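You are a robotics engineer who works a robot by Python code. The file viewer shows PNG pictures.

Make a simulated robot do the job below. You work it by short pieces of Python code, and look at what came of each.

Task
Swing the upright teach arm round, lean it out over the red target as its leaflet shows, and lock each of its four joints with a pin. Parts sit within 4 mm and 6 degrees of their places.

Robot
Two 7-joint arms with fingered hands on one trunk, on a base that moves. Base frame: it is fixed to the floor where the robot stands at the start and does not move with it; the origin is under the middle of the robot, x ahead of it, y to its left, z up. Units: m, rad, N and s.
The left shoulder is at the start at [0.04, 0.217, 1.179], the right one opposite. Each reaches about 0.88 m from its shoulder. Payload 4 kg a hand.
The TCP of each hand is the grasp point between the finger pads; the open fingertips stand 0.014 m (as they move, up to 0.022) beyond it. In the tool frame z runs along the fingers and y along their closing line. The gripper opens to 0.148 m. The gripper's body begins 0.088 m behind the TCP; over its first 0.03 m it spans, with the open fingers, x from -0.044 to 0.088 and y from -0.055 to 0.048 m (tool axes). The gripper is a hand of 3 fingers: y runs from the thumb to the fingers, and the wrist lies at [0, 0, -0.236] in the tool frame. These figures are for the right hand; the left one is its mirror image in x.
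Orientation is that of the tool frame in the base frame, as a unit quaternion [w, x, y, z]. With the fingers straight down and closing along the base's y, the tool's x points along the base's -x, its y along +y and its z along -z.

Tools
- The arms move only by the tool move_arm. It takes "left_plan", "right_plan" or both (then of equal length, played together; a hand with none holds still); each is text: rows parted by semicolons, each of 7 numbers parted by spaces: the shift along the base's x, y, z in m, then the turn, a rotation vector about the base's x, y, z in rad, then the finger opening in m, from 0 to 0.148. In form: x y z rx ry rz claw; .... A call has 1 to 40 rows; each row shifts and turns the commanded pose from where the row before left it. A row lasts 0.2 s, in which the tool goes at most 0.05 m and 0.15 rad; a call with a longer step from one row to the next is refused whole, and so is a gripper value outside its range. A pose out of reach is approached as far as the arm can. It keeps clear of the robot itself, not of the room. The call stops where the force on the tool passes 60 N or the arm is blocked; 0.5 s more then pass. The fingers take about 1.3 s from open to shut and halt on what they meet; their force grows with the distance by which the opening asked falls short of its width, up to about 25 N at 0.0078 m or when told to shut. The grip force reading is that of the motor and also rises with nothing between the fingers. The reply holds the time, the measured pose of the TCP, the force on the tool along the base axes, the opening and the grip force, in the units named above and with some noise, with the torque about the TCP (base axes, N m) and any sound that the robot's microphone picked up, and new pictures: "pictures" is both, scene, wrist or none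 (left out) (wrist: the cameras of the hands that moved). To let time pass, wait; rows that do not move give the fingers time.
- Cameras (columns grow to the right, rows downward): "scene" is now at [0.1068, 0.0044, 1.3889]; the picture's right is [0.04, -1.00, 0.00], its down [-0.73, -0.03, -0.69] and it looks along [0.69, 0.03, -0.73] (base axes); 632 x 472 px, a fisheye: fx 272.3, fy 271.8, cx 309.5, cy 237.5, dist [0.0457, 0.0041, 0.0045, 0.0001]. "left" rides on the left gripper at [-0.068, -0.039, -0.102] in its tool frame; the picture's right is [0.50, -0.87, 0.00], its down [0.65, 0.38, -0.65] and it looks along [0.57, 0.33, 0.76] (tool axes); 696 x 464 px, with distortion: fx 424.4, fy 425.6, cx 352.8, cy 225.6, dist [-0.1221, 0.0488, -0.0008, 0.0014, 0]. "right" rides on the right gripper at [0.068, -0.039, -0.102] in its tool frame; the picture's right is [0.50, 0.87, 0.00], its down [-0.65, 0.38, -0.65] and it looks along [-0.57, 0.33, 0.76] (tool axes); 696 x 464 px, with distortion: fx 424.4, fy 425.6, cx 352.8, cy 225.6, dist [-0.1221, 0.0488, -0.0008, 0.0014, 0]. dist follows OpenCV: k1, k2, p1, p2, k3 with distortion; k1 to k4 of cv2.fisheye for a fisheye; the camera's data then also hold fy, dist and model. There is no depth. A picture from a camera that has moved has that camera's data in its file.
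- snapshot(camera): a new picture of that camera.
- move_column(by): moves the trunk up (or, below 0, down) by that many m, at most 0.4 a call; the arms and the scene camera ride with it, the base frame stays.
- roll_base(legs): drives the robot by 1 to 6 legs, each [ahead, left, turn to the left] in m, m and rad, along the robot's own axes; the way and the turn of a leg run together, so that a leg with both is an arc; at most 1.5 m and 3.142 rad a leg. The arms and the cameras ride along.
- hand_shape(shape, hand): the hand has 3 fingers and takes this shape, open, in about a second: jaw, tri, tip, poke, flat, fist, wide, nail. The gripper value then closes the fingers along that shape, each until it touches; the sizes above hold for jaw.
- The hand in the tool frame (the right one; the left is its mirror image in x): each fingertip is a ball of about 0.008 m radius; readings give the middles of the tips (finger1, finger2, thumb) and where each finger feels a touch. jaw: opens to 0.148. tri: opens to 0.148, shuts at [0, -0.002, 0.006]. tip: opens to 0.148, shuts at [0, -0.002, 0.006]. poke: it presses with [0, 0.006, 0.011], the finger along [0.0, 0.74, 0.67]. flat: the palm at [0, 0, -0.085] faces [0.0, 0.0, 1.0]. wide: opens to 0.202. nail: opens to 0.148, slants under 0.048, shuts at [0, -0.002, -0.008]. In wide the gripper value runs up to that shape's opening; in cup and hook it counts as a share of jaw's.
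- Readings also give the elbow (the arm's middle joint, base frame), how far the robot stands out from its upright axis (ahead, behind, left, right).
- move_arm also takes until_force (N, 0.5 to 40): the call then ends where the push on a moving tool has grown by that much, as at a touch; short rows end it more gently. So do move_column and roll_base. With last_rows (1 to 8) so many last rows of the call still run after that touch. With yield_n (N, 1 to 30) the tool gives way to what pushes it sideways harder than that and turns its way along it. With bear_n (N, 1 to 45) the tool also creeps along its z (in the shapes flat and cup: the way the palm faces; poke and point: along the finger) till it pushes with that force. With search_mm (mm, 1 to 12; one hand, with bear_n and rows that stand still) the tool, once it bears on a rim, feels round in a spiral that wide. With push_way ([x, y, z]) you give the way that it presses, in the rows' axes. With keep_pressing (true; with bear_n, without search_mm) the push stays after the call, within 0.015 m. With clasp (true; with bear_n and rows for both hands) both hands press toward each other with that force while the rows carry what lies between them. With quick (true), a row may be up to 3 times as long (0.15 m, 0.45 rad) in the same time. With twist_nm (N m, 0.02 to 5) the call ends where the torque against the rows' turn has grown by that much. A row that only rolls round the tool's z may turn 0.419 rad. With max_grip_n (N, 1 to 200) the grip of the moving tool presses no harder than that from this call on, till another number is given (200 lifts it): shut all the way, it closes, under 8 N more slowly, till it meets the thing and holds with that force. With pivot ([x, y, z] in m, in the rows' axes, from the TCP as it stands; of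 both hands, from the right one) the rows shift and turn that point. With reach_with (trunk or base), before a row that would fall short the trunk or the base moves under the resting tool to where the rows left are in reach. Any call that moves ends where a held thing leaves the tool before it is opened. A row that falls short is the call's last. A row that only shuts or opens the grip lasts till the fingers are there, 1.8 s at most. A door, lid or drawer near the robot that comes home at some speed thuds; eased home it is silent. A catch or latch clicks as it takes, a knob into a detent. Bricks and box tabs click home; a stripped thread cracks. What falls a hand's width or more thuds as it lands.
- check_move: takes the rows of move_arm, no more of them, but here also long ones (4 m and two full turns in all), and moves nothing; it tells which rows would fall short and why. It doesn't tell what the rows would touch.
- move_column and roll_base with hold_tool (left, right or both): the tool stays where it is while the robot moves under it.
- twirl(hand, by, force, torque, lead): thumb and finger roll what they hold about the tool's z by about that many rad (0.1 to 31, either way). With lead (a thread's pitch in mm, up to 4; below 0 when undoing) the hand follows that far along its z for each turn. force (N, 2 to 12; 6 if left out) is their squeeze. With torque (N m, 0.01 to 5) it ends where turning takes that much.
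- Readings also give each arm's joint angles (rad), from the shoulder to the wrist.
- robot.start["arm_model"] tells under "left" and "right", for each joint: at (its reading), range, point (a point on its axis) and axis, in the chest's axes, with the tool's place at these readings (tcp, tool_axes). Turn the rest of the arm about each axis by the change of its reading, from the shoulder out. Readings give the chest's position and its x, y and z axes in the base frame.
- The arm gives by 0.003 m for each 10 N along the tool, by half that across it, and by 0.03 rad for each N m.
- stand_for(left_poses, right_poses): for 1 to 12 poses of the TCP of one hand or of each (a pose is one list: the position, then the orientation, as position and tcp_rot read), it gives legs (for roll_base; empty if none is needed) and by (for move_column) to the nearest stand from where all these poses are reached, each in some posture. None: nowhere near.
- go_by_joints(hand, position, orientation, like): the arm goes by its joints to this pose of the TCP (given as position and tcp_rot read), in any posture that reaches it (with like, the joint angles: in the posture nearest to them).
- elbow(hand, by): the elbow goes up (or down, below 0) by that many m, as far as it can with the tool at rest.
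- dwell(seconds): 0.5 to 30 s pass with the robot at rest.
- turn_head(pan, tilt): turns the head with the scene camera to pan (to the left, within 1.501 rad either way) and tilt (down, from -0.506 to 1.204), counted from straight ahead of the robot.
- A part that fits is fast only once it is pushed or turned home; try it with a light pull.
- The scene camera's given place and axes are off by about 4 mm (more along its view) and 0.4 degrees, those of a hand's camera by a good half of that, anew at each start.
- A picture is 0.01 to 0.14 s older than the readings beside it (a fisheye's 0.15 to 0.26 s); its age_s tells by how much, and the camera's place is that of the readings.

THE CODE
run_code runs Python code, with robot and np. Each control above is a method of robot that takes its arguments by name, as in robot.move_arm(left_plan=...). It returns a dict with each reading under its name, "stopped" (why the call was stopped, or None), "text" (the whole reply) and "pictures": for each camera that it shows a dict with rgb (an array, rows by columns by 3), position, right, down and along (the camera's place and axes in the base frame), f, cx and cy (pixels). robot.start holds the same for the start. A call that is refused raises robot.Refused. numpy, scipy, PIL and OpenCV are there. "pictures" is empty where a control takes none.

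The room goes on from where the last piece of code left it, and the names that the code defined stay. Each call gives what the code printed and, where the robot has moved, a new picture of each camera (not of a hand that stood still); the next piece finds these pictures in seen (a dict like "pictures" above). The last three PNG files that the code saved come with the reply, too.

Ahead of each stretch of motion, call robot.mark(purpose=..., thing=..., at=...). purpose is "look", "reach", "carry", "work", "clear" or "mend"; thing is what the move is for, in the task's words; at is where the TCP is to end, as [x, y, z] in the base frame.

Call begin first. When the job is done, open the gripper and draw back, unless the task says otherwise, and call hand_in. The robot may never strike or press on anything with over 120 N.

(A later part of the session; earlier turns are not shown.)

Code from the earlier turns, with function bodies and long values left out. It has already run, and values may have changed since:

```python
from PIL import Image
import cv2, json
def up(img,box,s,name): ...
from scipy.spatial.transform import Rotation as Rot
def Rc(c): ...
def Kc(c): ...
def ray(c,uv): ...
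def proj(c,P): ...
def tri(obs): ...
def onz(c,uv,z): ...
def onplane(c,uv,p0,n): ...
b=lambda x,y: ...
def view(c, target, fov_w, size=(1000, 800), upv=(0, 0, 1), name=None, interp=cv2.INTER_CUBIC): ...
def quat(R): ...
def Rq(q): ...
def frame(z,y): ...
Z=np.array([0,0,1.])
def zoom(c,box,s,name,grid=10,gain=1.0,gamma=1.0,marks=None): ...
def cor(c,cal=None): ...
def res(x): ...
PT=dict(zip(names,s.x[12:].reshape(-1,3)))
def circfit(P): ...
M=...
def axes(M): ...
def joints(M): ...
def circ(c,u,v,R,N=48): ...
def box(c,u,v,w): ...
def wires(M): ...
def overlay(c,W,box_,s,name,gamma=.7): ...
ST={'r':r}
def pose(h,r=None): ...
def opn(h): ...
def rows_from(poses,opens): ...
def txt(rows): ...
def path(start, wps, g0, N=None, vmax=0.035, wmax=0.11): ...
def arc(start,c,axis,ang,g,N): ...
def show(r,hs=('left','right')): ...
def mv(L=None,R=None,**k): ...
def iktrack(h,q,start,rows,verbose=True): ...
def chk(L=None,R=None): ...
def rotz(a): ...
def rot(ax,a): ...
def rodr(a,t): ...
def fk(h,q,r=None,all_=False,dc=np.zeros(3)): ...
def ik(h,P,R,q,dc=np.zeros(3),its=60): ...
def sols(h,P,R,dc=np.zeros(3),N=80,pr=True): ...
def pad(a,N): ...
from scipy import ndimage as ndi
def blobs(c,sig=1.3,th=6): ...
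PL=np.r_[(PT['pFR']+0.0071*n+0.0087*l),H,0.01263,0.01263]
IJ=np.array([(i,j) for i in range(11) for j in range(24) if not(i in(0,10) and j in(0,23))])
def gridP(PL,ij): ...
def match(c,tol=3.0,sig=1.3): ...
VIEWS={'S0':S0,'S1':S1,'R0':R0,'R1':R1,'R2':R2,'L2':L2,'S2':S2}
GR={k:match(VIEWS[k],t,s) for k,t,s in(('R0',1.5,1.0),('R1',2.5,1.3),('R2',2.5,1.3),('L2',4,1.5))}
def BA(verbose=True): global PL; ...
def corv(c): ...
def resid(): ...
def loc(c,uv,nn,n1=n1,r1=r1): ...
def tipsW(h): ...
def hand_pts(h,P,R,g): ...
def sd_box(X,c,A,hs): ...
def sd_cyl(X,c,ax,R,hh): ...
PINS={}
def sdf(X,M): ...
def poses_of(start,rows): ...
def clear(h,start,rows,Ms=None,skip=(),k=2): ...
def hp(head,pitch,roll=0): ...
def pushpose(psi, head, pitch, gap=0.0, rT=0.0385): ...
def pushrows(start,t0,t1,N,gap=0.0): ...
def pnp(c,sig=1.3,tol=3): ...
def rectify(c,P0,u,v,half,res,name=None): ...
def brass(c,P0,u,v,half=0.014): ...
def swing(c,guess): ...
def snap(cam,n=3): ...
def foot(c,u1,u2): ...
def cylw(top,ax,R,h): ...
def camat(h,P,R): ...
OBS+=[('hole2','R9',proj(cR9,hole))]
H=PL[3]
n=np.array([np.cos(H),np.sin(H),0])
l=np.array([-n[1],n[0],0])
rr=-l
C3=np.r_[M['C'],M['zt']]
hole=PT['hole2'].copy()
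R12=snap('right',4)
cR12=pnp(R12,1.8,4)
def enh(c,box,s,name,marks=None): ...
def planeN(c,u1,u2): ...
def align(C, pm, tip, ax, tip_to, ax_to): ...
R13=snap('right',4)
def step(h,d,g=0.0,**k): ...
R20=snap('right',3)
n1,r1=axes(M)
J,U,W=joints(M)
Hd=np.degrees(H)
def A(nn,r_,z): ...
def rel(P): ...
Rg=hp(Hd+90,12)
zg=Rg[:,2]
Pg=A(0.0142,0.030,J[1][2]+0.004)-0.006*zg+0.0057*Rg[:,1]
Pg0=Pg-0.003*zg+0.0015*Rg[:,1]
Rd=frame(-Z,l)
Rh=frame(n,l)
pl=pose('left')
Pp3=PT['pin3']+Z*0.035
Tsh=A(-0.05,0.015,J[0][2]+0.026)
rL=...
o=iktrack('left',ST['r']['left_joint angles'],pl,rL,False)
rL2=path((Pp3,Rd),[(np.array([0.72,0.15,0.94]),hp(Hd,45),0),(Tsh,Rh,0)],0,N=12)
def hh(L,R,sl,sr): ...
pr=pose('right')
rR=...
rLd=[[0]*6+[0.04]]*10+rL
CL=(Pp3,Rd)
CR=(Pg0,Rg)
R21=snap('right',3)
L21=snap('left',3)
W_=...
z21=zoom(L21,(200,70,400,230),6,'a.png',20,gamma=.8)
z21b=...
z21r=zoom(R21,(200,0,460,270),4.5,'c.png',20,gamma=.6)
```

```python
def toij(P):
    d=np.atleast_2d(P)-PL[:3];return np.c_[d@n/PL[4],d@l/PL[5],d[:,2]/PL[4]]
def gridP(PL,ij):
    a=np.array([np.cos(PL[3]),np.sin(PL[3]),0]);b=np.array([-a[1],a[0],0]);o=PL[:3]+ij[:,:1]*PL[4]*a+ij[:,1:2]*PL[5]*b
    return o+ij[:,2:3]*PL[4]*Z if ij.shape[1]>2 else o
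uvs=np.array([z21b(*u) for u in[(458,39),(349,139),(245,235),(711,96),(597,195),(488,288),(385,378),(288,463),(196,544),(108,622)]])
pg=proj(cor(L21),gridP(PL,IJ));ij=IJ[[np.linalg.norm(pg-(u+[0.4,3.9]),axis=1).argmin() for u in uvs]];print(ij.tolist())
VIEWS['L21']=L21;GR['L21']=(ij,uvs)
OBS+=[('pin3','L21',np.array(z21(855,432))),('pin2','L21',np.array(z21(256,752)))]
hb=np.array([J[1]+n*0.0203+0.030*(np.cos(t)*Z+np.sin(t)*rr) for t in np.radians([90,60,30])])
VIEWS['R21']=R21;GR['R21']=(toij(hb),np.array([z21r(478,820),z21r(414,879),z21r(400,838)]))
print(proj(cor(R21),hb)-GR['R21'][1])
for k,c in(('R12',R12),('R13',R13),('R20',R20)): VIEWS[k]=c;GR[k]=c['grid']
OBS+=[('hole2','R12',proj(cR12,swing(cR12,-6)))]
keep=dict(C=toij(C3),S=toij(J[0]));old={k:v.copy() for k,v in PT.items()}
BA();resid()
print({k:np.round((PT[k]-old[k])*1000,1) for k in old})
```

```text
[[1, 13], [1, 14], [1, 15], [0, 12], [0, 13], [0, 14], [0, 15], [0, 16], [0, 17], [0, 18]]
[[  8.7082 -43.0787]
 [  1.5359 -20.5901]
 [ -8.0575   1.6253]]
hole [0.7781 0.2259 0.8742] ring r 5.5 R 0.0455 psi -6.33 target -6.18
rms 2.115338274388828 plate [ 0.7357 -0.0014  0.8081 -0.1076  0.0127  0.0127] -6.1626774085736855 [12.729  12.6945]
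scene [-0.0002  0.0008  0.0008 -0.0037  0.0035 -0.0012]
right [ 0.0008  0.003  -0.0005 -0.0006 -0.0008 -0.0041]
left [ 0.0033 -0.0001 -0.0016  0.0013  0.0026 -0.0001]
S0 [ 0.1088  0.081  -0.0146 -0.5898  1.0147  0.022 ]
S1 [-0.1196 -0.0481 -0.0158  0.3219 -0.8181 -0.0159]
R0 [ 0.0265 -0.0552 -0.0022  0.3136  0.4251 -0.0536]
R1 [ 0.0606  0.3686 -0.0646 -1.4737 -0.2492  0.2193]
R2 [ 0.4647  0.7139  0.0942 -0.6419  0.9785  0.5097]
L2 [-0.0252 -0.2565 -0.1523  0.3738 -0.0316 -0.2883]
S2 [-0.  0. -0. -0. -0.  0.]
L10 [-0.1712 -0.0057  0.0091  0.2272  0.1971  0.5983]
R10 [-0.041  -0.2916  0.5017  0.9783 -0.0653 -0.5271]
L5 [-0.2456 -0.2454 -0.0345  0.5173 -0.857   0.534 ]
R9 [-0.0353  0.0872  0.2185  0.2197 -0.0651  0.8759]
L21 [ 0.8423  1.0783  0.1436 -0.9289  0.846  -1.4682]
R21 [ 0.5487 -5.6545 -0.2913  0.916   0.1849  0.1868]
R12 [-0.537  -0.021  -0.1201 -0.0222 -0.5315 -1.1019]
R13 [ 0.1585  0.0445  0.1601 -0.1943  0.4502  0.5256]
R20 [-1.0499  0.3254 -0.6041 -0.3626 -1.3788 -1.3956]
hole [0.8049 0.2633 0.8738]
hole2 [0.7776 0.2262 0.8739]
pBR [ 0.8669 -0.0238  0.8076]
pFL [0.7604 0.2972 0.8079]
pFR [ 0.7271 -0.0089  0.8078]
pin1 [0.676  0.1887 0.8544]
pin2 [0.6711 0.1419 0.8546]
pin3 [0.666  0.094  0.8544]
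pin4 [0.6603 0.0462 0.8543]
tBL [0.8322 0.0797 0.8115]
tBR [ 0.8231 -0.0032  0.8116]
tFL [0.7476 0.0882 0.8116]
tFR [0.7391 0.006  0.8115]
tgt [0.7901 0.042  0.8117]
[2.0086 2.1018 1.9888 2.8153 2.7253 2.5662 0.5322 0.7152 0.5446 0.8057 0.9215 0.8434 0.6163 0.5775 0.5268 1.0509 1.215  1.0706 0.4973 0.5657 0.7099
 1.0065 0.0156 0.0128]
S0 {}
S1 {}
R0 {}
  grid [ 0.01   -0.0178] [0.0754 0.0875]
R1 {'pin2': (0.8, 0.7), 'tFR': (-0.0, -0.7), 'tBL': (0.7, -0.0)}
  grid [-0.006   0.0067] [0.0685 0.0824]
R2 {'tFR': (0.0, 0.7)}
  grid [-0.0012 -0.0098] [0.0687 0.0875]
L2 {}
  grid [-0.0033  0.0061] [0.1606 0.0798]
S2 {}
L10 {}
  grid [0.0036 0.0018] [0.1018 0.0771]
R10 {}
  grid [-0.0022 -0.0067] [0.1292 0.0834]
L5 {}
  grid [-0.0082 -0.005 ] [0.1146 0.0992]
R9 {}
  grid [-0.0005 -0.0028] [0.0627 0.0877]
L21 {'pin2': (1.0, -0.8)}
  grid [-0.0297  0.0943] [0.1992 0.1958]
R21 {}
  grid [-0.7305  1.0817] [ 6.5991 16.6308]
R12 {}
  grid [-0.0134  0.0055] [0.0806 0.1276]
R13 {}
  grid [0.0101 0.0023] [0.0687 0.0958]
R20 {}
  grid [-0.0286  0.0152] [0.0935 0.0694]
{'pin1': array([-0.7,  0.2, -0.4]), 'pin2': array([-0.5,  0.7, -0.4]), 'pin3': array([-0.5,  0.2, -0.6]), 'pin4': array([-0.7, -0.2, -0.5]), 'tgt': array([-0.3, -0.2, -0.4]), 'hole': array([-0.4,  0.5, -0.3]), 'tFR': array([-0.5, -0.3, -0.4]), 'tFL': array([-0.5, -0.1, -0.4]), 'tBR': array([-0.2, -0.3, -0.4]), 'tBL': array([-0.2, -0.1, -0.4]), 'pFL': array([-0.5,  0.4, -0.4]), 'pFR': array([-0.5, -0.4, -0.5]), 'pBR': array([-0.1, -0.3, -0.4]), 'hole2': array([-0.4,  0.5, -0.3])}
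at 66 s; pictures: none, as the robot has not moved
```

```python
hb=np.array([J[1]+n*0.0203+0.030*(np.cos(t)*Z+np.sin(t)*rr) for t in np.radians([60,30,0])])
ijb=keep['S']+np.c_[(hb-J[0])@n,(hb-J[0])@l,(hb-J[0])[:,2]]/0.01267
GR['R21']=(ijb,GR['R21'][1])
BA();resid()
print({k:np.round((PT[k]-old[k])*1000,1) for k in old})
```

```text
rms 0.3496769353090708 plate [ 0.7348 -0.0025  0.8064 -0.1066  0.0127  0.0127] -6.107870475873308 [12.696  12.6845]
scene [ 0.0005  0.0017  0.0002 -0.0046  0.004  -0.0016]
right [-0.0004  0.0013 -0.0003  0.0006  0.0004 -0.0043]
left [ 0.0053 -0.0002 -0.0004  0.001   0.0032 -0.0011]
S0 [ 0.081   0.0676 -0.0115 -0.8223  1.2152 -0.0353]
S1 [-0.0647 -0.0381  0.0028  0.335  -0.8293 -0.1785]
R0 [-0.0345  0.0297  0.023  -0.0873  0.2939 -0.1683]
R1 [-0.008   0.2909  0.231  -1.8926 -0.2919  0.1996]
R2 [ 0.6077  0.5112  0.0469 -0.9312  1.608   0.5922]
L2 [-0.011  -0.0455 -0.0739 -0.0993 -0.1927 -0.4769]
S2 [-0. -0.  0.  0. -0. -0.]
L10 [-0.1754 -0.0655  0.0672  0.3906  0.4042  0.7331]
R10 [ 0.1501 -0.4172  0.2902  0.8992  0.5714 -0.8835]
L5 [-0.0858 -0.0652 -0.047   0.3847 -0.735   0.9556]
R9 [0.1082 0.0184 0.1923 0.3072 0.5508 0.9571]
L21 [ 0.4494  0.1735  0.0606 -0.6536  1.0926 -1.66  ]
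R21 [-0.8511 -0.0262 -0.0488  0.4033 -1.2369 -0.0513]
R12 [-0.1671 -0.231  -0.2446  0.7595 -0.4339 -0.9032]
R13 [ 0.4096 -0.1581 -0.007   0.4429  1.1136  1.1027]
R20 [-0.4016  0.0513 -0.6789  0.1813 -2.0471 -1.4665]
hole [0.8037 0.2621 0.8721]
hole2 [0.7766 0.225  0.8722]
pBR [ 0.8659 -0.0248  0.8059]
pFL [0.7593 0.2962 0.8062]
pFR [ 0.7262 -0.0101  0.8063]
pin1 [0.675  0.1875 0.8528]
pin2 [0.6701 0.1405 0.853 ]
pin3 [0.665  0.0926 0.853 ]
pin4 [0.6595 0.0449 0.8529]
tBL [0.831  0.0786 0.8099]
tBR [ 0.822  -0.0042  0.8099]
tFL [0.7466 0.087  0.81  ]
tFR [0.7381 0.0048 0.8099]
tgt [0.789  0.0409 0.8101]
[2.0185 2.163  1.9553 2.9045 2.7487 2.5797 0.526  0.4601 0.3751 0.7948 0.9029 0.8386 0.4697 0.5134 0.4053 1.0389 1.2264 1.0614 0.3986 0.4603 0.4812
 0.976  0.0141 0.0121]
S0 {}
S1 {}
R0 {}
  grid [ 0.0124 -0.0167] [0.0749 0.0849]
R1 {'pin2': (0.7, 0.7), 'tFR': (-0.0, -0.7), 'tBL': (0.8, -0.0)}
  grid [-0.0053  0.0026] [0.0675 0.0834]
R2 {}
  grid [-0.0034 -0.0075] [0.0766 0.0846]
L2 {}
  grid [-0.0028  0.0118] [0.1292 0.0702]
S2 {}
L10 {}
  grid [0.0051 0.0017] [0.1012 0.0712]
R10 {}
  grid [-0.0002 -0.0016] [0.1284 0.087 ]
L5 {}
  grid [-0.0029 -0.0016] [0.1155 0.0695]
R9 {}
  grid [ 0.002  -0.0019] [0.0677 0.0793]
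L21 {'pin2': (0.8, -0.8)}
  grid [-0.0245  0.0537] [0.165  0.1456]
R21 {}
  grid [-0.1039 -0.019 ] [0.1661 0.2722]
R12 {}
  grid [-0.0057 -0.0038] [0.0634 0.1295]
R13 {}
  grid [ 0.0179 -0.0066] [0.0542 0.0934]
R20 {}
  grid [-0.0195  0.0027] [0.0977 0.0712]
{'pin1': array([-1.7, -1. , -2. ]), 'pin2': array([-1.5, -0.7, -2. ]), 'pin3': array([-1.4, -1.2, -2.1]), 'pin4': array([-1.5, -1.5, -2. ]), 'tgt': array([-1.4, -1.3, -2.1]), 'hole': array([-1.5, -0.7, -2. ]), 'tFR': array([-1.5, -1.5, -2. ]), 'tFL': array([-1.5, -1.3, -2. ]), 'tBR': array([-1.3, -1.3, -2.1]), 'tBL': array([-1.4, -1.2, -2.1]), 'pFL': array([-1.7, -0.7, -2.1]), 'pFR': array([-1.4, -1.5, -2.1]), 'pBR': array([-1.2, -1.3, -2.1]), 'hole2': array([-1.4, -0.7, -2. ])}
at 66 s; pictures: none, as the robot has not moved
```

```python
def refresh():
    global H,n,l,rr,C3,J,U,W,hole,Hd,n1,r1
    H=PL[3];Hd=np.degrees(H); n=np.array([np.cos(H),np.sin(H),0]); l=np.array([-n[1],n[0],0]); rr=-l
    C3=gridP(PL,keep['C'])[0];M['C']=C3[:2];M['zt']=C3[2];M['zs']=gridP(PL,keep['S'])[0][2];M['psi']=H;n1,r1=axes(M);J,U,W=joints(M);hole=PT['hole2'].copy()
    for k in PINS:
        if k in PT: PINS[k]=(PT[k]-Z*.011,Z)
refresh();print(C3,M['zs'],rel(hole))
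for h,c in(('left',L21),('right',R21)):
    p_,R_=pose(h);Rr=opn(h)/2+0.008;sx=1 if h=='right' else -1
    T=np.array([[0.866*sx,0.5,0],[0,-1,0],[-0.866*sx,0.5,0]])*Rr+Z*0.006
    uv=proj(cor(c),p_+T@R_.T);print(h,uv.round(1).tolist(),'near mid',uv[:2,0].mean(), 'cam in tool',(c['position']-p_)@R_)
print([rel(t) for t in tipsW('right')])
W_=[]
for k in('pin1','pin2','pin3'): W_+=cylw(PT[k],-Z,0.0085,0.0215)
W_+=[circ(t,cor(L21)['right'],cor(L21)['down'],0.008) for t in tipsW('left')]
overlay(L21,W_,(180,20,520,300),3,'a.png',gamma=.8)
overlay(R21,wires(M)+[circ(t,cor(R21)['right'],cor(R21)['down'],0.008) for t in tipsW('right')],(140,0,520,464),2.4,'b.png',gamma=.7)
```

```text
[0.8218 0.2201 0.8721] 0.9265838679220763 [-0.0455 -0.0001  0.8722]
left [[259.4, 156.6], [407.4, 156.5], [336.0, 249.4]] near mid 333.4166903962372 cam in tool [-0.0689 -0.0399 -0.1035]
right [[443.1, 144.3], [264.9, 143.5], [353.2, 254.4]] near mid 353.98173513969726 cam in tool [ 0.0683 -0.0393 -0.1023]
[array([-0.009 ,  0.0365,  1.0324]), array([-0.0084,  0.0264,  1.0835]), array([0.0373, 0.031 , 1.0586])]
at 66 s; pictures: a.png, b.png
```

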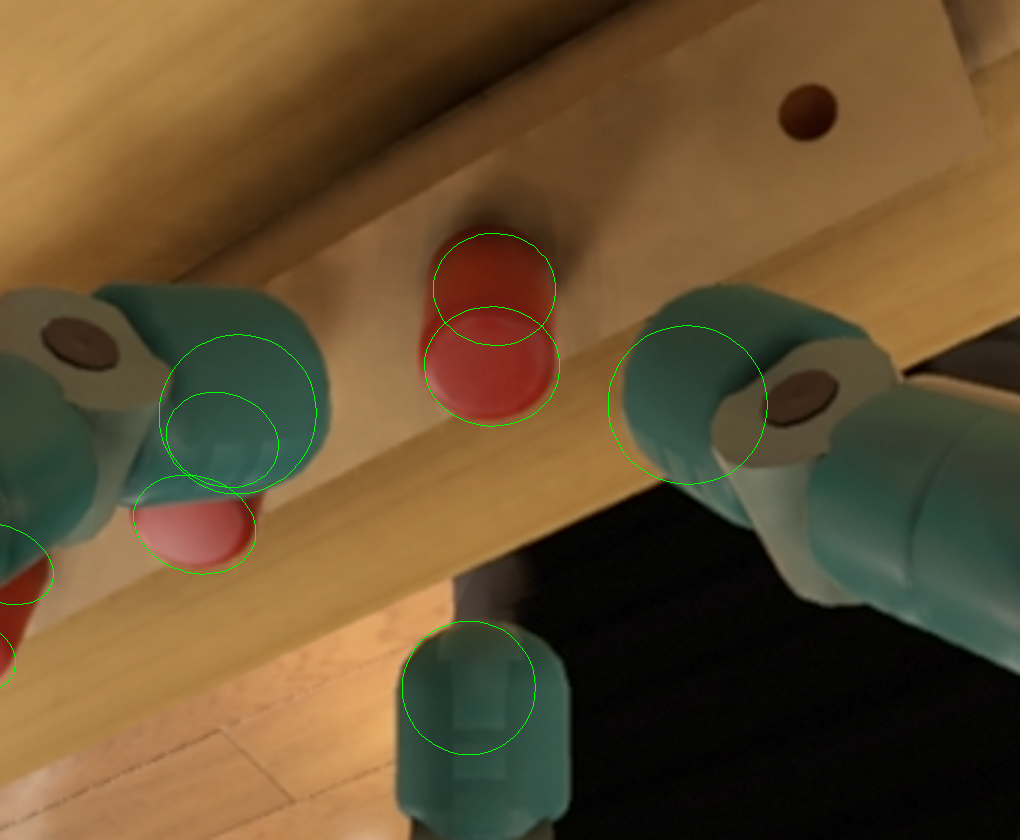

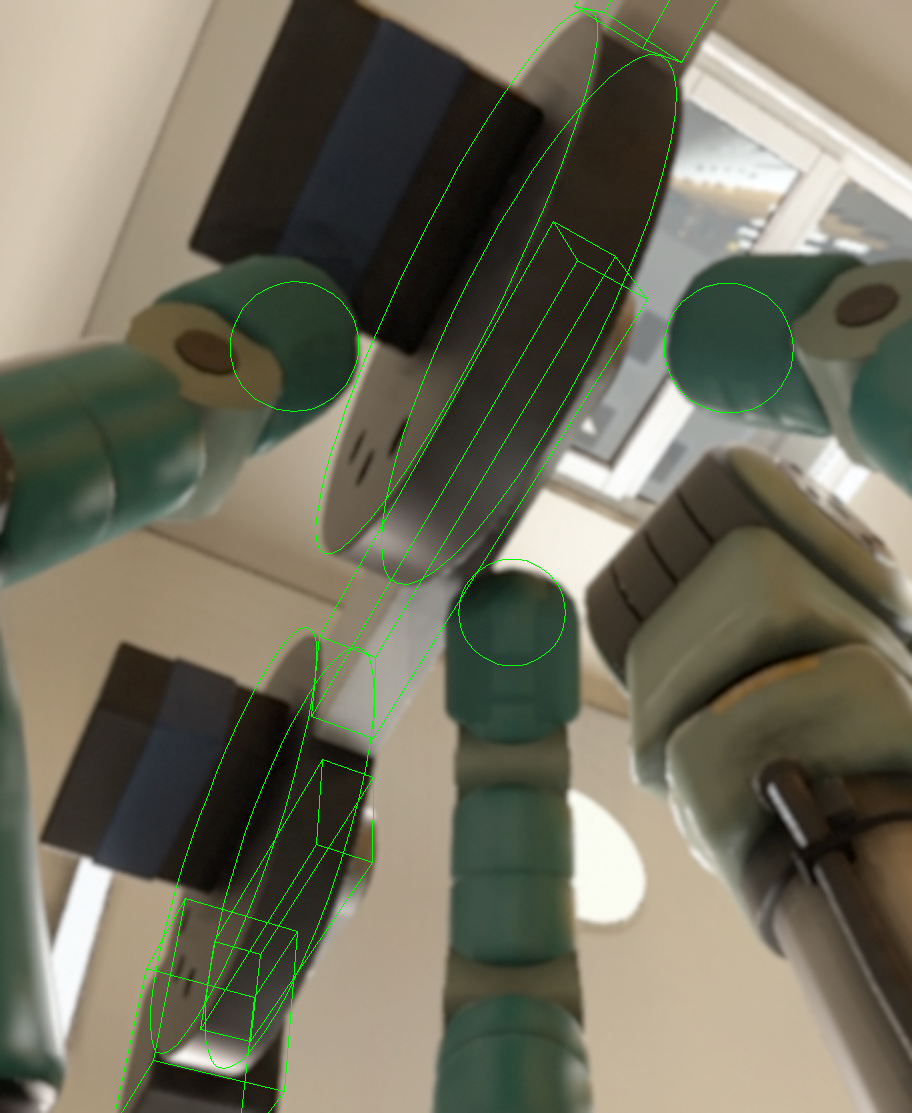

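```python
Pg=A(0.0142,0.030,J[1][2]+0.004)-0.006*zg+0.0057*Rg[:,1]
dR=Pg-pose('right')[0];print(dR)
dL=-0.0005*n-0.0008*l+Z*(0.8485-pose('left')[0][2])
rL=path(CL,[(CL[0]+dL,Rd,0.034)],0.036,N=4)+[[0]*7]*4
rR=[list(dR/2)+[0,0,0,0.036],list(dR/2)+[0,0,0,0.028]]+[[0]*7]*6
r=mv(L=rL,R=rR,max_grip_n=25);CL=(CL[0]+dL,Rd);CR=(CR[0]+dR,CR[1])
def touchW(h):
    p_,R_=pose(h);t=ST['r'].get(h+'_touch');return [None if not isinstance(x,(list,tuple,np.ndarray)) else p_+R_@np.array(x,float) for x in t] if t is not None else None
print([None if t is None else rel(t) for t in touchW('right')]);print([None if t is None else (t-PT['pin3'])@np.c_[n,l,Z] for t in touchW('left')])
L22=snap('left',3);zoom(L22,(240,90,450,300),5,'a.png',20,gamma=.7)
```

```text
[ 0.0022  0.0009 -0.0032]
t 69.4 stopped None
left p [0.6654, 0.0951, 0.8476] q [0.001, 0.057, 0.998, 0.0] F [0.6, -0.3, -0.9] T [-0.03, 0.03, -0.02] open 0.0138 grip 25.1
   tips [[-0.012, 0.0068, 0.006], [0.0114, 0.0067, 0.005], [0.0004, -0.013, 0.0055]] j [1.347, 0.176, -1.607, 1.78, 1.93, -1.873, -2.499] elb [0.6754, 0.3738, 1.1012]
right p [0.8267, 0.1849, 1.054] q [0.467, -0.519, 0.579, 0.421] F [-2.5, 2.9, 0.6] T [0.0, -0.02, -0.01] open 0.0169 grip 24.8
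   tips [[0.006, 0.0069, 0.0023], [-0.0034, 0.0069, 0.0024], [0.0002, -0.0162, 0.0051]] j [1.133, 0.387, -1.025, 1.395, -1.281, 1.028, 0.269] elb [0.5748, -0.2013, 1.0472]
  > left_mean force: [-0.17, -0.18, 0.25]
  > left_touch: [[-0.0081, 0.0049, 0.0057], [0.0085, 0.0049, 0.0054], [0.0004, -0.0077, 0.005]]
  > right_mean force: [-1.84, 2.13, 0.23]
  > right_touch: [-, [-0.0008, 0.0041, 0.0022], [0.0001, -0.0112, 0.0056]]
  > left joints allow a turn about the tool's z of: [0.524, -6.109]
  > right joints allow a turn about the tool's z of: [2.094, -3.142]
  > chest position: [0.2593, 0.1693, 1.1824]
[None, array([0.0045, 0.0321, 1.0543]), array([0.0198, 0.029 , 1.0527])]
[array([ 0.0083,  0.0074, -0.011 ]), array([-0.0083,  0.0075, -0.0108]), array([-0.0003, -0.0052, -0.0104])]
at 69 s; pictures: scene, right, left, a.png
```

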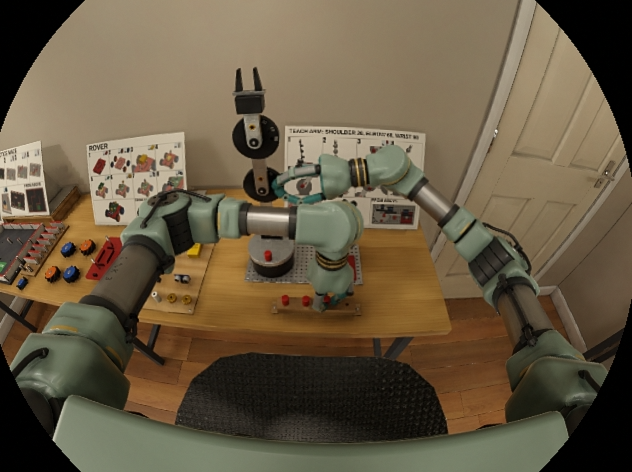

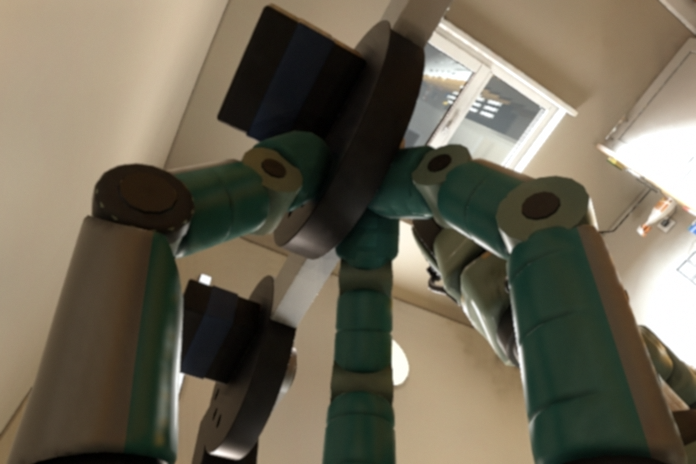

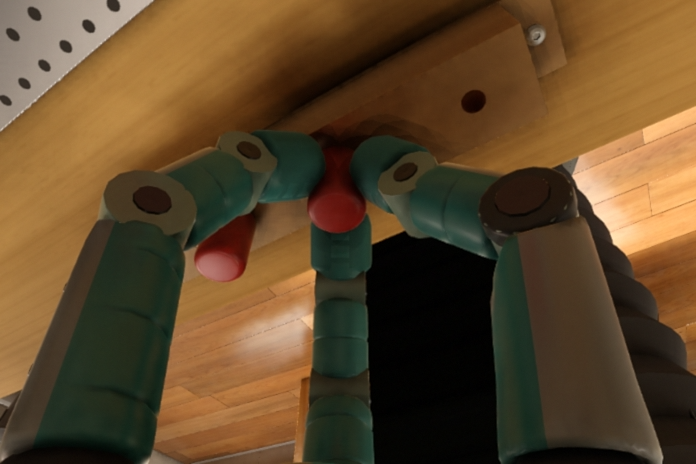

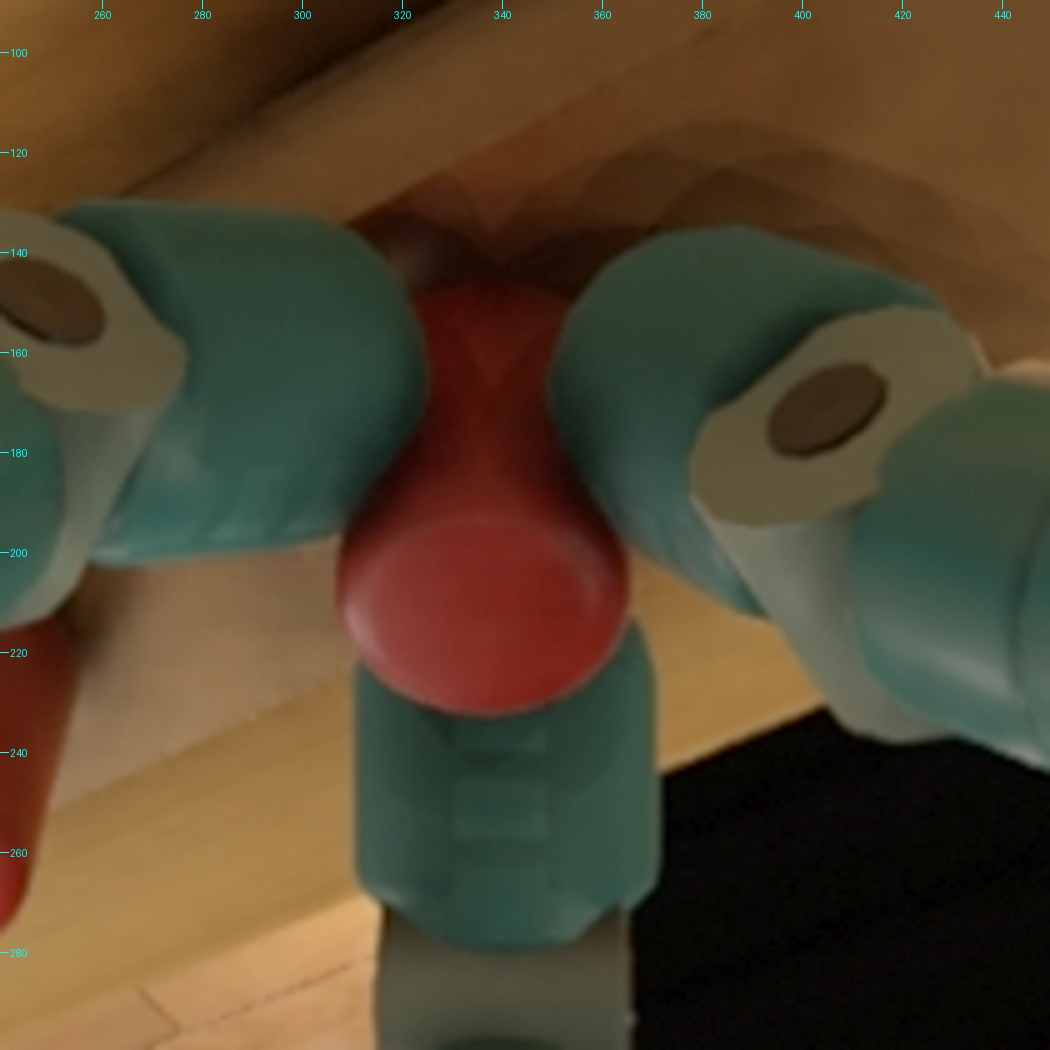

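```python
PINS.pop('pin3');PINS['P0']=(hole+Z*0.011,Z)
def holepos(i,q):
    M_=dict(M);M_['q']=np.radians(q);J_,U_,W_=joints(M_)
    return J_[i]+U_[i]*0.030+n*[0.007,-0.006,-0.0195][i],M_
H1,M30=holepos(0,[30,0,0]);print(rel(H1))
Rs=hp(Hd,0,25)
Ppre=H1-n*(0.039+0.022)
lift=[[0,0,0.004,0,0,0,0],[0,0,0.009,0,0,0,0],[0,0,0.014,0,0,0,0]]
P1=CL[0]+Z*0.027
rL=lift+path((P1,Rd),[(P1+Z*0.035+l*0.005,hp(Hd,84),0),(A(-0.10,0.07,0.945),hp(Hd,42,12),0),(Ppre,Rs,0)],0,N=18)
clear('left',CL,rL);print(chk(L=rL))
o=iktrack('left',ST['r']['left_joint angles'],CL,rL,False);print(np.round(o[-1],2))
hh(rL,[[0]*6+[.017]]*len(rL),CL,CR)
ins=[list(n*0.011)+[0,0,0,0.015]]*4
clear('left',(Ppre,Rs),ins,M30,k=4)
rc,pe=arc(CR,J[0],n,np.radians(30),0.017,6)
hh([[0]*6+[.015]]*6+ins,pad(rc,10),(Ppre,Rs),CR)
print(chk(L=rL+[[0]*7]*6+ins,R=[[0]*7]*len(rL)+pad(rc,10)))
```

```text
[0.007  0.015  0.9526]
1:rack 5,pin2 25 | 2:rack 14,pin2 27 | 3:rack 28,pin2 32 | 4:pin2 42,rack 49 | 5:pin2 52,rack 64 | 6:pin2 55,rack 71 | 7:pin2 59,rack 77 | 8:pin2 62,pin1 82 | 9:pin2 66,pin1 80 | 10:pin2 71,pin1 79 | 11:pin2 77,pin1 79 | 12:pin1 79,turn 82 | 13:P0 75,turn 76 | 14:P0 66,turn 72 | 15:P0 59,turn 68 | 16:P0 54,turn 66 | 17:P0 49,turn 65 | 18:P0 45,link1 60 | 19:P0 41,link1 55 | 20:P0 39,link1 51 | 21:P0 37,link1 48
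every row is in reach
[ 1.36  0.33 -2.3   2.23  1.18 -3.18 -1.45]
hand to hand [45, 45, 46, 44, 39, 41, 46, 51, 57, 64, 67, 67, 68, 69, 71, 71, 72, 73, 74, 74, 74]
1:P0 31,link1 36,turn 46,disc0 50 | 2:link1 25,P0 28,disc0 39,turn 42 | 3:link1 14,P0 25,disc0 28,disc1 36 | 4:link1 3,disc0 17,P0 23,motor0 30
hand to hand [71, 73, 75, 77, 76, 76, 71, 65, 59, 54]
every row is in reach
at 69 s; pictures: scene
```

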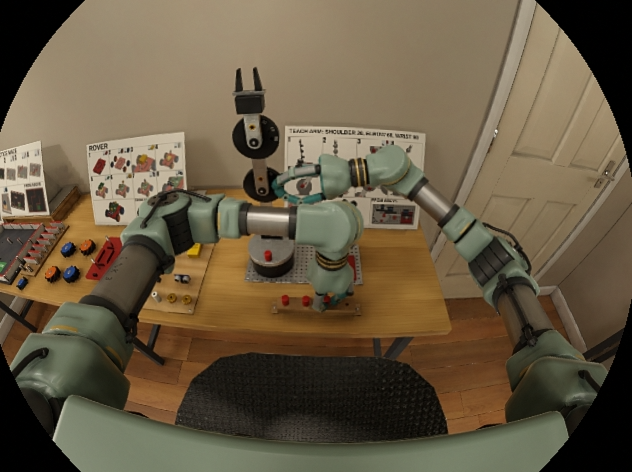

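```python
robot.mark(purpose="carry",thing="pin for the shoulder",at=list(map(float,Ppre)))
r=mv(L=rL+[[0]*7]);CL=(Ppre,Rs)
print(CL[0]-pose('left')[0],Rot.from_matrix(CL[1]@pose('left')[1].T).as_rotvec());show(r,['right'])
L23=snap('left',4)
overlay(L23,wires(M)+[circ(H1+n*0.0145,rr,Z,0.003)],(0,0,696,464),1.8,'a.png',gamma=.8)
z23=zoom(L23,(240,30,450,250),5,'b.png',20,gamma=.6)
```

```text
t 74.9 stopped None
left p [0.7672, 0.2118, 0.9517] q [0.696, 0.191, 0.682, 0.118] F [-1.3, -0.1, -0.5] T [0.0, -0.01, 0.02] open 0.0139 grip 25.0
   tips [[-0.012, 0.0068, 0.006], [0.0114, 0.0067, 0.005], [0.0, -0.0117, 0.0049]] j [1.293, 0.389, -2.19, 2.26, 0.771, -2.845, -1.915] elb [0.6572, 0.4579, 1.0689]
  > left_touch: [[-0.0077, 0.0061, 0.0061], [0.0076, 0.0054, 0.005], [-0.0001, -0.0073, 0.0051]]
  > right_touch: [-, [-0.0011, 0.0026, 0.0036], [-0.0006, -0.0118, 0.0047]]
  > left joints allow a turn about the tool's z of: [1.047, -6.283]
  > chest position: [0.257, 0.1697, 1.1773]
[-0.0007 -0.0009  0.0009] [-0.005  -0.0028 -0.0015]
t 74.9 stopped None
right p [0.826, 0.1852, 1.0556] q [0.467, -0.519, 0.579, 0.42] F [-4.1, 1.8, -0.2] T [0.03, 0.0, -0.03] open 0.0158 grip 24.9
   tips [[0.0071, 0.006, 0.002], [-0.0028, 0.0051, 0.0034], [0.0002, -0.0168, 0.0048]] j [1.14, 0.389, -1.025, 1.396, -1.281, 1.031, 0.276] elb [0.5724, -0.2028, 1.0472]
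  > left_touch: [[-0.0077, 0.0061, 0.0061], [0.0076, 0.0054, 0.005], [-0.0001, -0.0073, 0.0051]]
  > right_touch: [-, [-0.0011, 0.0026, 0.0036], [-0.0006, -0.0118, 0.0047]]
  > left joints allow a turn about the tool's z of: [1.047, -6.283]
  > chest position: [0.257, 0.1697, 1.1773]
at 75 s; pictures: scene, left, a.png, b.png
```

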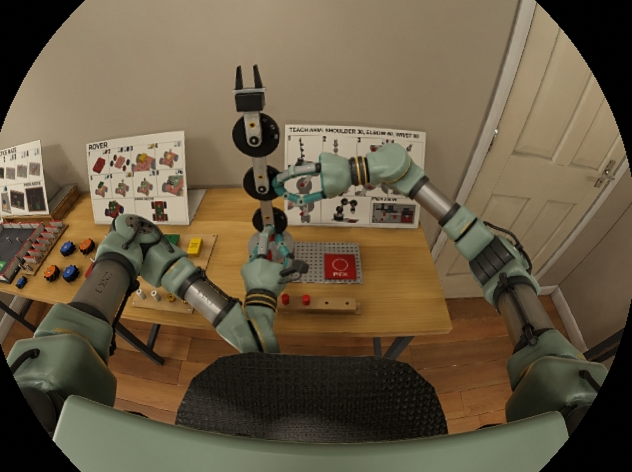

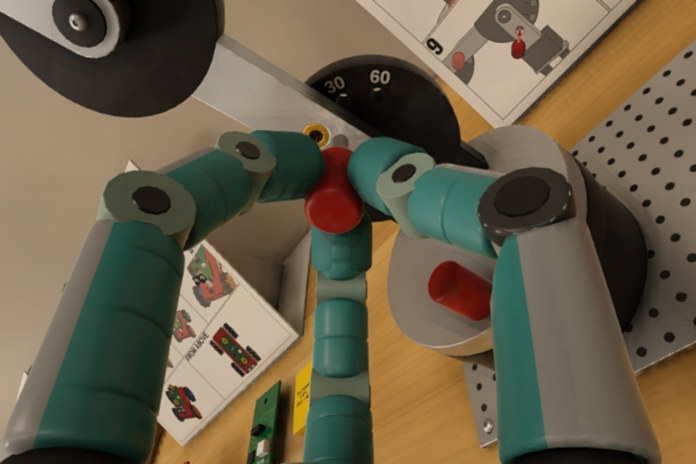

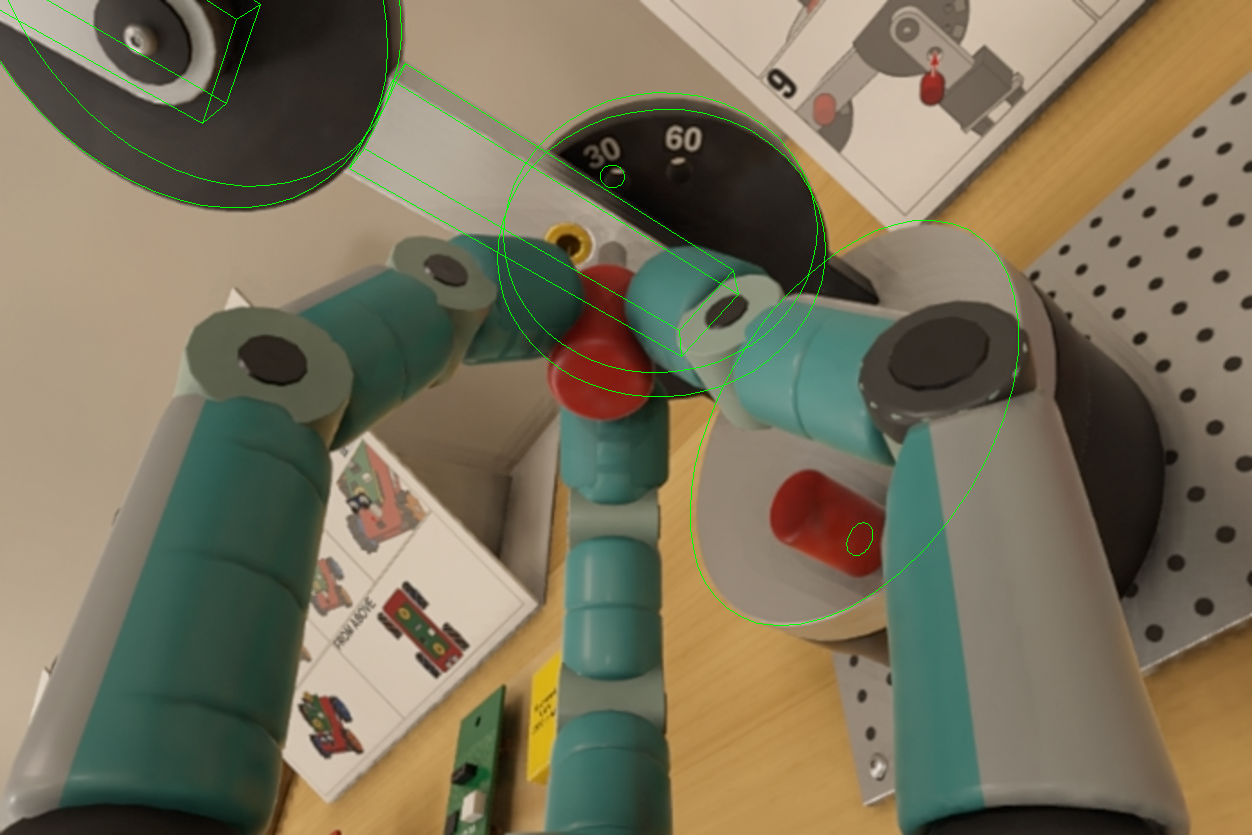

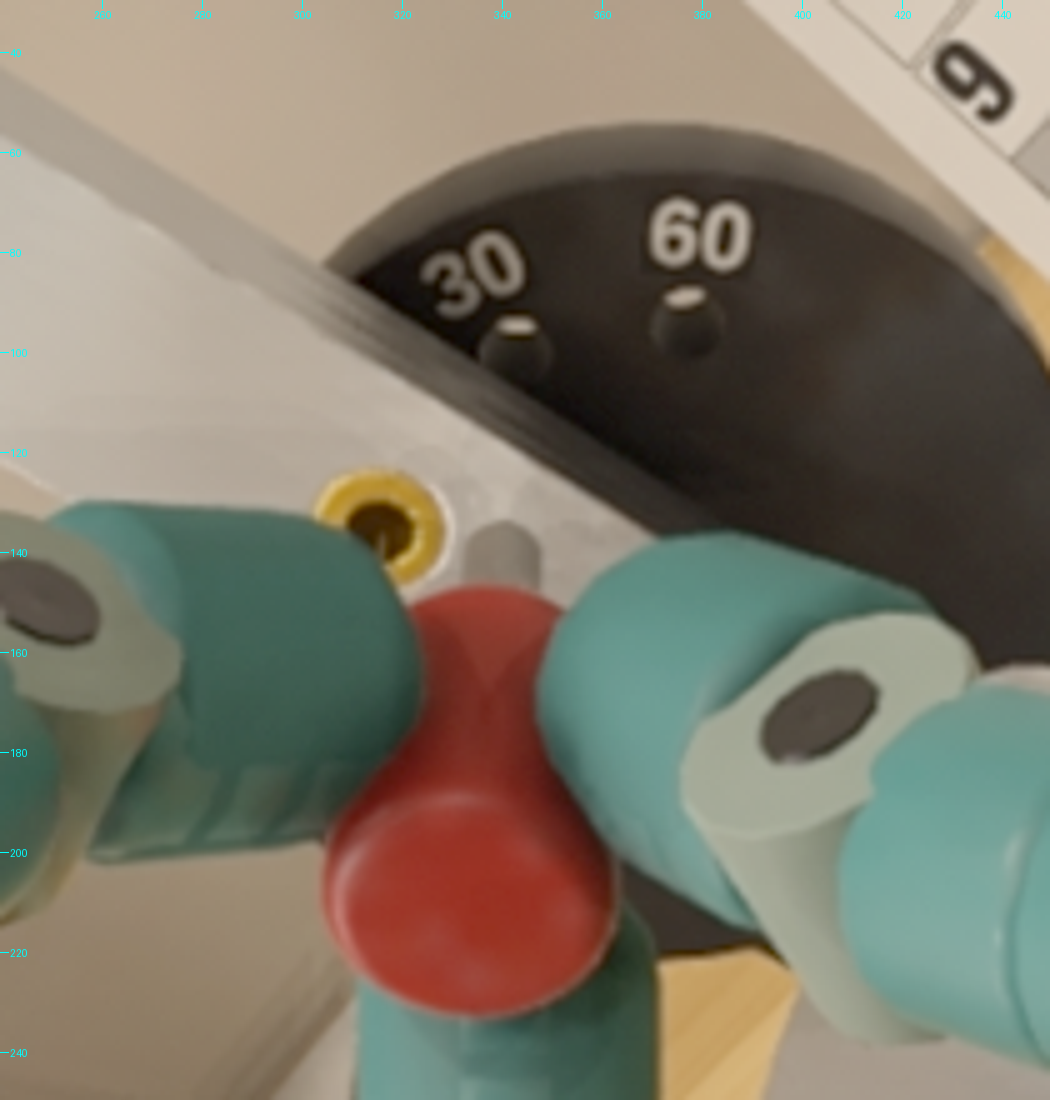

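```python
cL23=pnp(L23,2.0,5)
def ang(c,i,q,half=0.010):
    P0,M_=holepos(i,q);P,rad=brass(c,P0,rr,Z,half);J_,U_,W_=joints(M_);d=P-J_[i]
    a=np.degrees(np.arctan2(d@rr,d[2]))-np.sum(q[:i]);print('joint',i,'angle %.2f'%a,'radius %.4f'%np.hypot(d@rr,d[2]),'ring %.1f'%rad,rel(P));return a,P
for u in[(515,353),(688,325)]:
    d=onplane(cL23,z23(*u),C3+n*0.0215,n)-J[0];print(np.degrees(np.arctan2(d@rr,d[2])),np.hypot(d@rr,d[2]))
d=onplane(cL23,z23(381,529),C3+n*0.007,n)-J[0];print(np.degrees(np.arctan2(d@rr,d[2])),np.hypot(d@rr,d[2]))
rc,pe=arc(CR,J[0],n,np.radians(28.5),0.0,9)
robot.mark(purpose="work",thing="teach arm (lean the shoulder to 30)",at=list(map(float,pe[0])))
r=mv(R=rc+[[0]*7]*2,until_force=25);CR=pe
print(CR[0]-pose('right')[0],Rot.from_matrix(CR[1]@pose('right')[1].T).as_rotvec())
L24=snap('left',4);cL24=pnp(L24,2.0,5)
z24=zoom(L24,(240,30,450,250),5,'b.png',20,gamma=.6)
```

```text
31.128264534631004 0.028491161747958595
62.63744458026962 0.028904186835112686
0.38508026165764897 0.02834537595844967
t 78.5 stopped None
right p [0.8209, 0.1303, 1.0247] q [0.595, -0.4, 0.445, 0.537] F [-0.8, 4.1, 2.2] T [0.01, 0.02, -0.01] open 0.015 grip 24.4
   tips [[0.0071, 0.006, 0.002], [-0.0028, 0.0058, 0.0044], [0.0002, -0.0168, 0.0048]] j [0.805, 0.318, -0.716, 1.18, -0.967, 1.281, -0.374] elb [0.5247, -0.175, 0.9498]
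  > left_mean force: [-0.09, 0.11, -0.11]
  > left_touch: [[-0.0074, 0.0052, 0.0056], [0.0085, 0.0051, 0.005], [-0.0004, -0.0072, 0.0053]]
  > right_mean force: [-0.7, 4.6, 2.74]
  > right_touch: [-, -, [0.0005, -0.0127, 0.0046]]
  > right joints allow a turn about the tool's z of: [4.538, -2.618]
  > chest position: [0.2581, 0.1721, 1.1765]
[ 0.0013 -0.0046 -0.0022] [-0.0004 -0.0013 -0.0039]
at 79 s; pictures: scene, right, b.png
```

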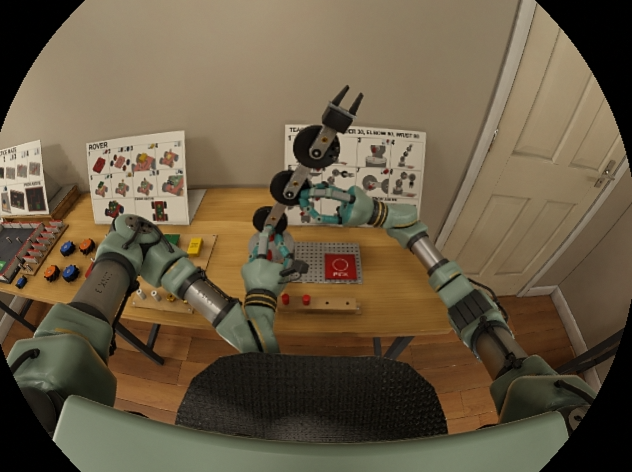

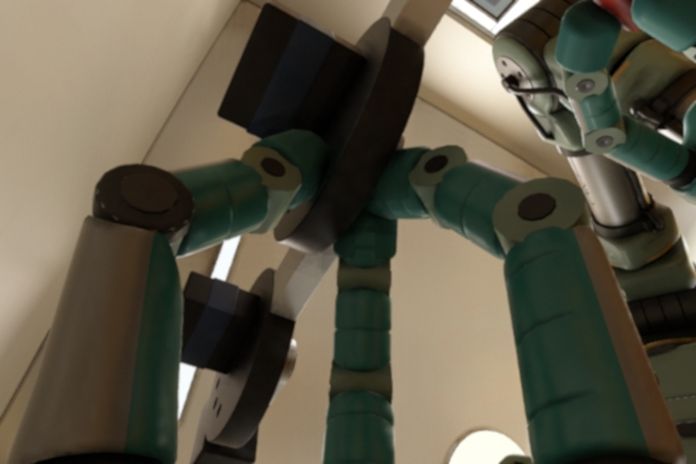

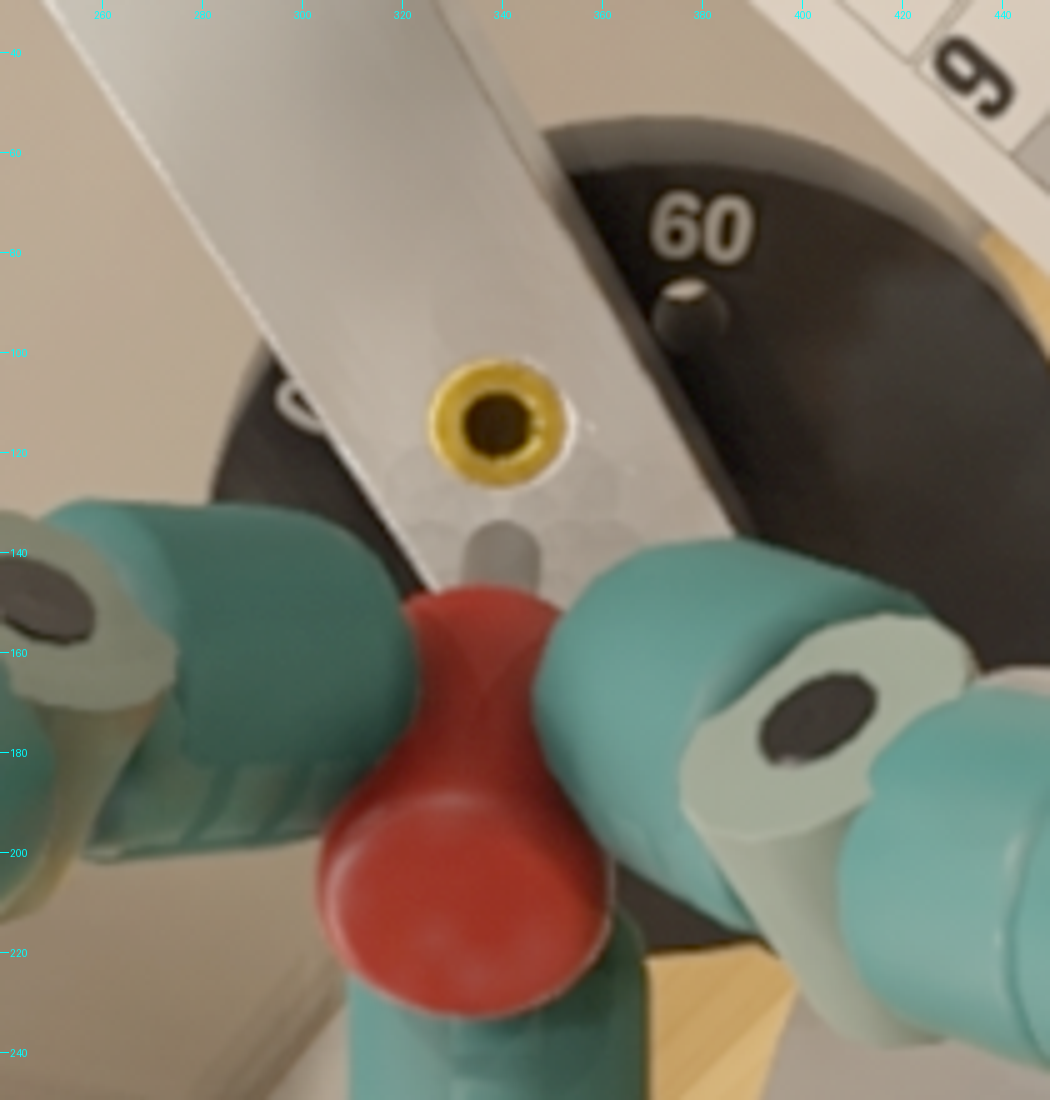

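```python
def blobs2(c):
    f=c['rgb'].astype(float);g=f.mean(2);bg=cv2.morphologyEx(g,cv2.MORPH_CLOSE,cv2.getStructuringElement(cv2.MORPH_ELLIPSE,(19,19)))
    d=(bg-g)/(bg+5);lb,k=ndi.label(d>0.28);o=[]
    for i,sl in enumerate(ndi.find_objects(lb)):
        m=lb[sl]==i+1;a=m.sum()
        if a<6 or a>200 or a<0.5*m.size or sl[0].start<3 or sl[1].start<3 or sl[0].stop>g.shape[0]-3 or sl[1].stop>g.shape[1]-3: continue
        s2=(slice(sl[0].start-3,sl[0].stop+3),slice(sl[1].start-3,sl[1].stop+3));m=lb[s2]==i+1;m2=ndi.binary_dilation(m,iterations=2);ring=ndi.binary_dilation(m2)&~m2
        rg=f[s2][ring]
        if (rg[:,2]/rg[:,0].clip(1)).min()<0.62 or rg[:,1].min()<0.7*rg[:,1].max(): continue
        w=np.clip(d[s2]-0.08,0,0.4)*m2;yy,xx=np.mgrid[s2];o.append(((w*xx).sum()/w.sum(),(w*yy).sum()/w.sum()))
    return np.array(o)
blobs1=blobs
def blobs(c,sig=1.3): return blobs2(c) if sig==0 else blobs1(c,sig)
cL23=pnp(L23,0,5);cL24=pnp(L24,0,5)
def edge(c,u1,u2,nn):
    d=onplane(c,u1,C3+n*nn,n)-onplane(c,u2,C3+n*nn,n);return np.degrees(np.arctan2(d@rr,d[2]))
for u in[(515,353),(688,325)]:
    d=onplane(cL23,z23(*u),C3+n*0.0215,n)-J[0];print(np.degrees(np.arctan2(d@rr,d[2])),np.hypot(d@rr,d[2]))
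d=onplane(cL23,z23(381,529),C3+n*0.007,n)-J[0];print(np.degrees(np.arctan2(d@rr,d[2])),np.hypot(d@rr,d[2]))
ang(cL24,0,[27,0,0]);print('edge',edge(cL24,z24(45,0),z24(440,590),0.007))
im,A_,B_=rectify(cL24,J[0]+n*0.007+rr*0.03+Z*0.04,rr,Z,0.06,0.00012);Image.fromarray((255*(im/255.)**.7).astype(np.uint8)).save('a.png')
```

```text
match 34 33 off [2.2695 1.3676]
dv [-1.7  -0.41 -0.73  0.92 -0.5   0.12] rms 0.08
match 32 30 off [ 3.5021 -1.0518]
dv [-2.16  0.4  -0.5  -0.42 -0.81  1.06] rms 0.09
28.688021998277165 0.03003673763865222
59.02367941973765 0.02958925593643346
-0.2811463110701936 0.030302543314482164
joint 0 angle 25.93 radius 0.0301 ring 5.5 [0.007  0.0132 0.9537]
edge 26.475082760031583
at 79 s; pictures: a.png
```

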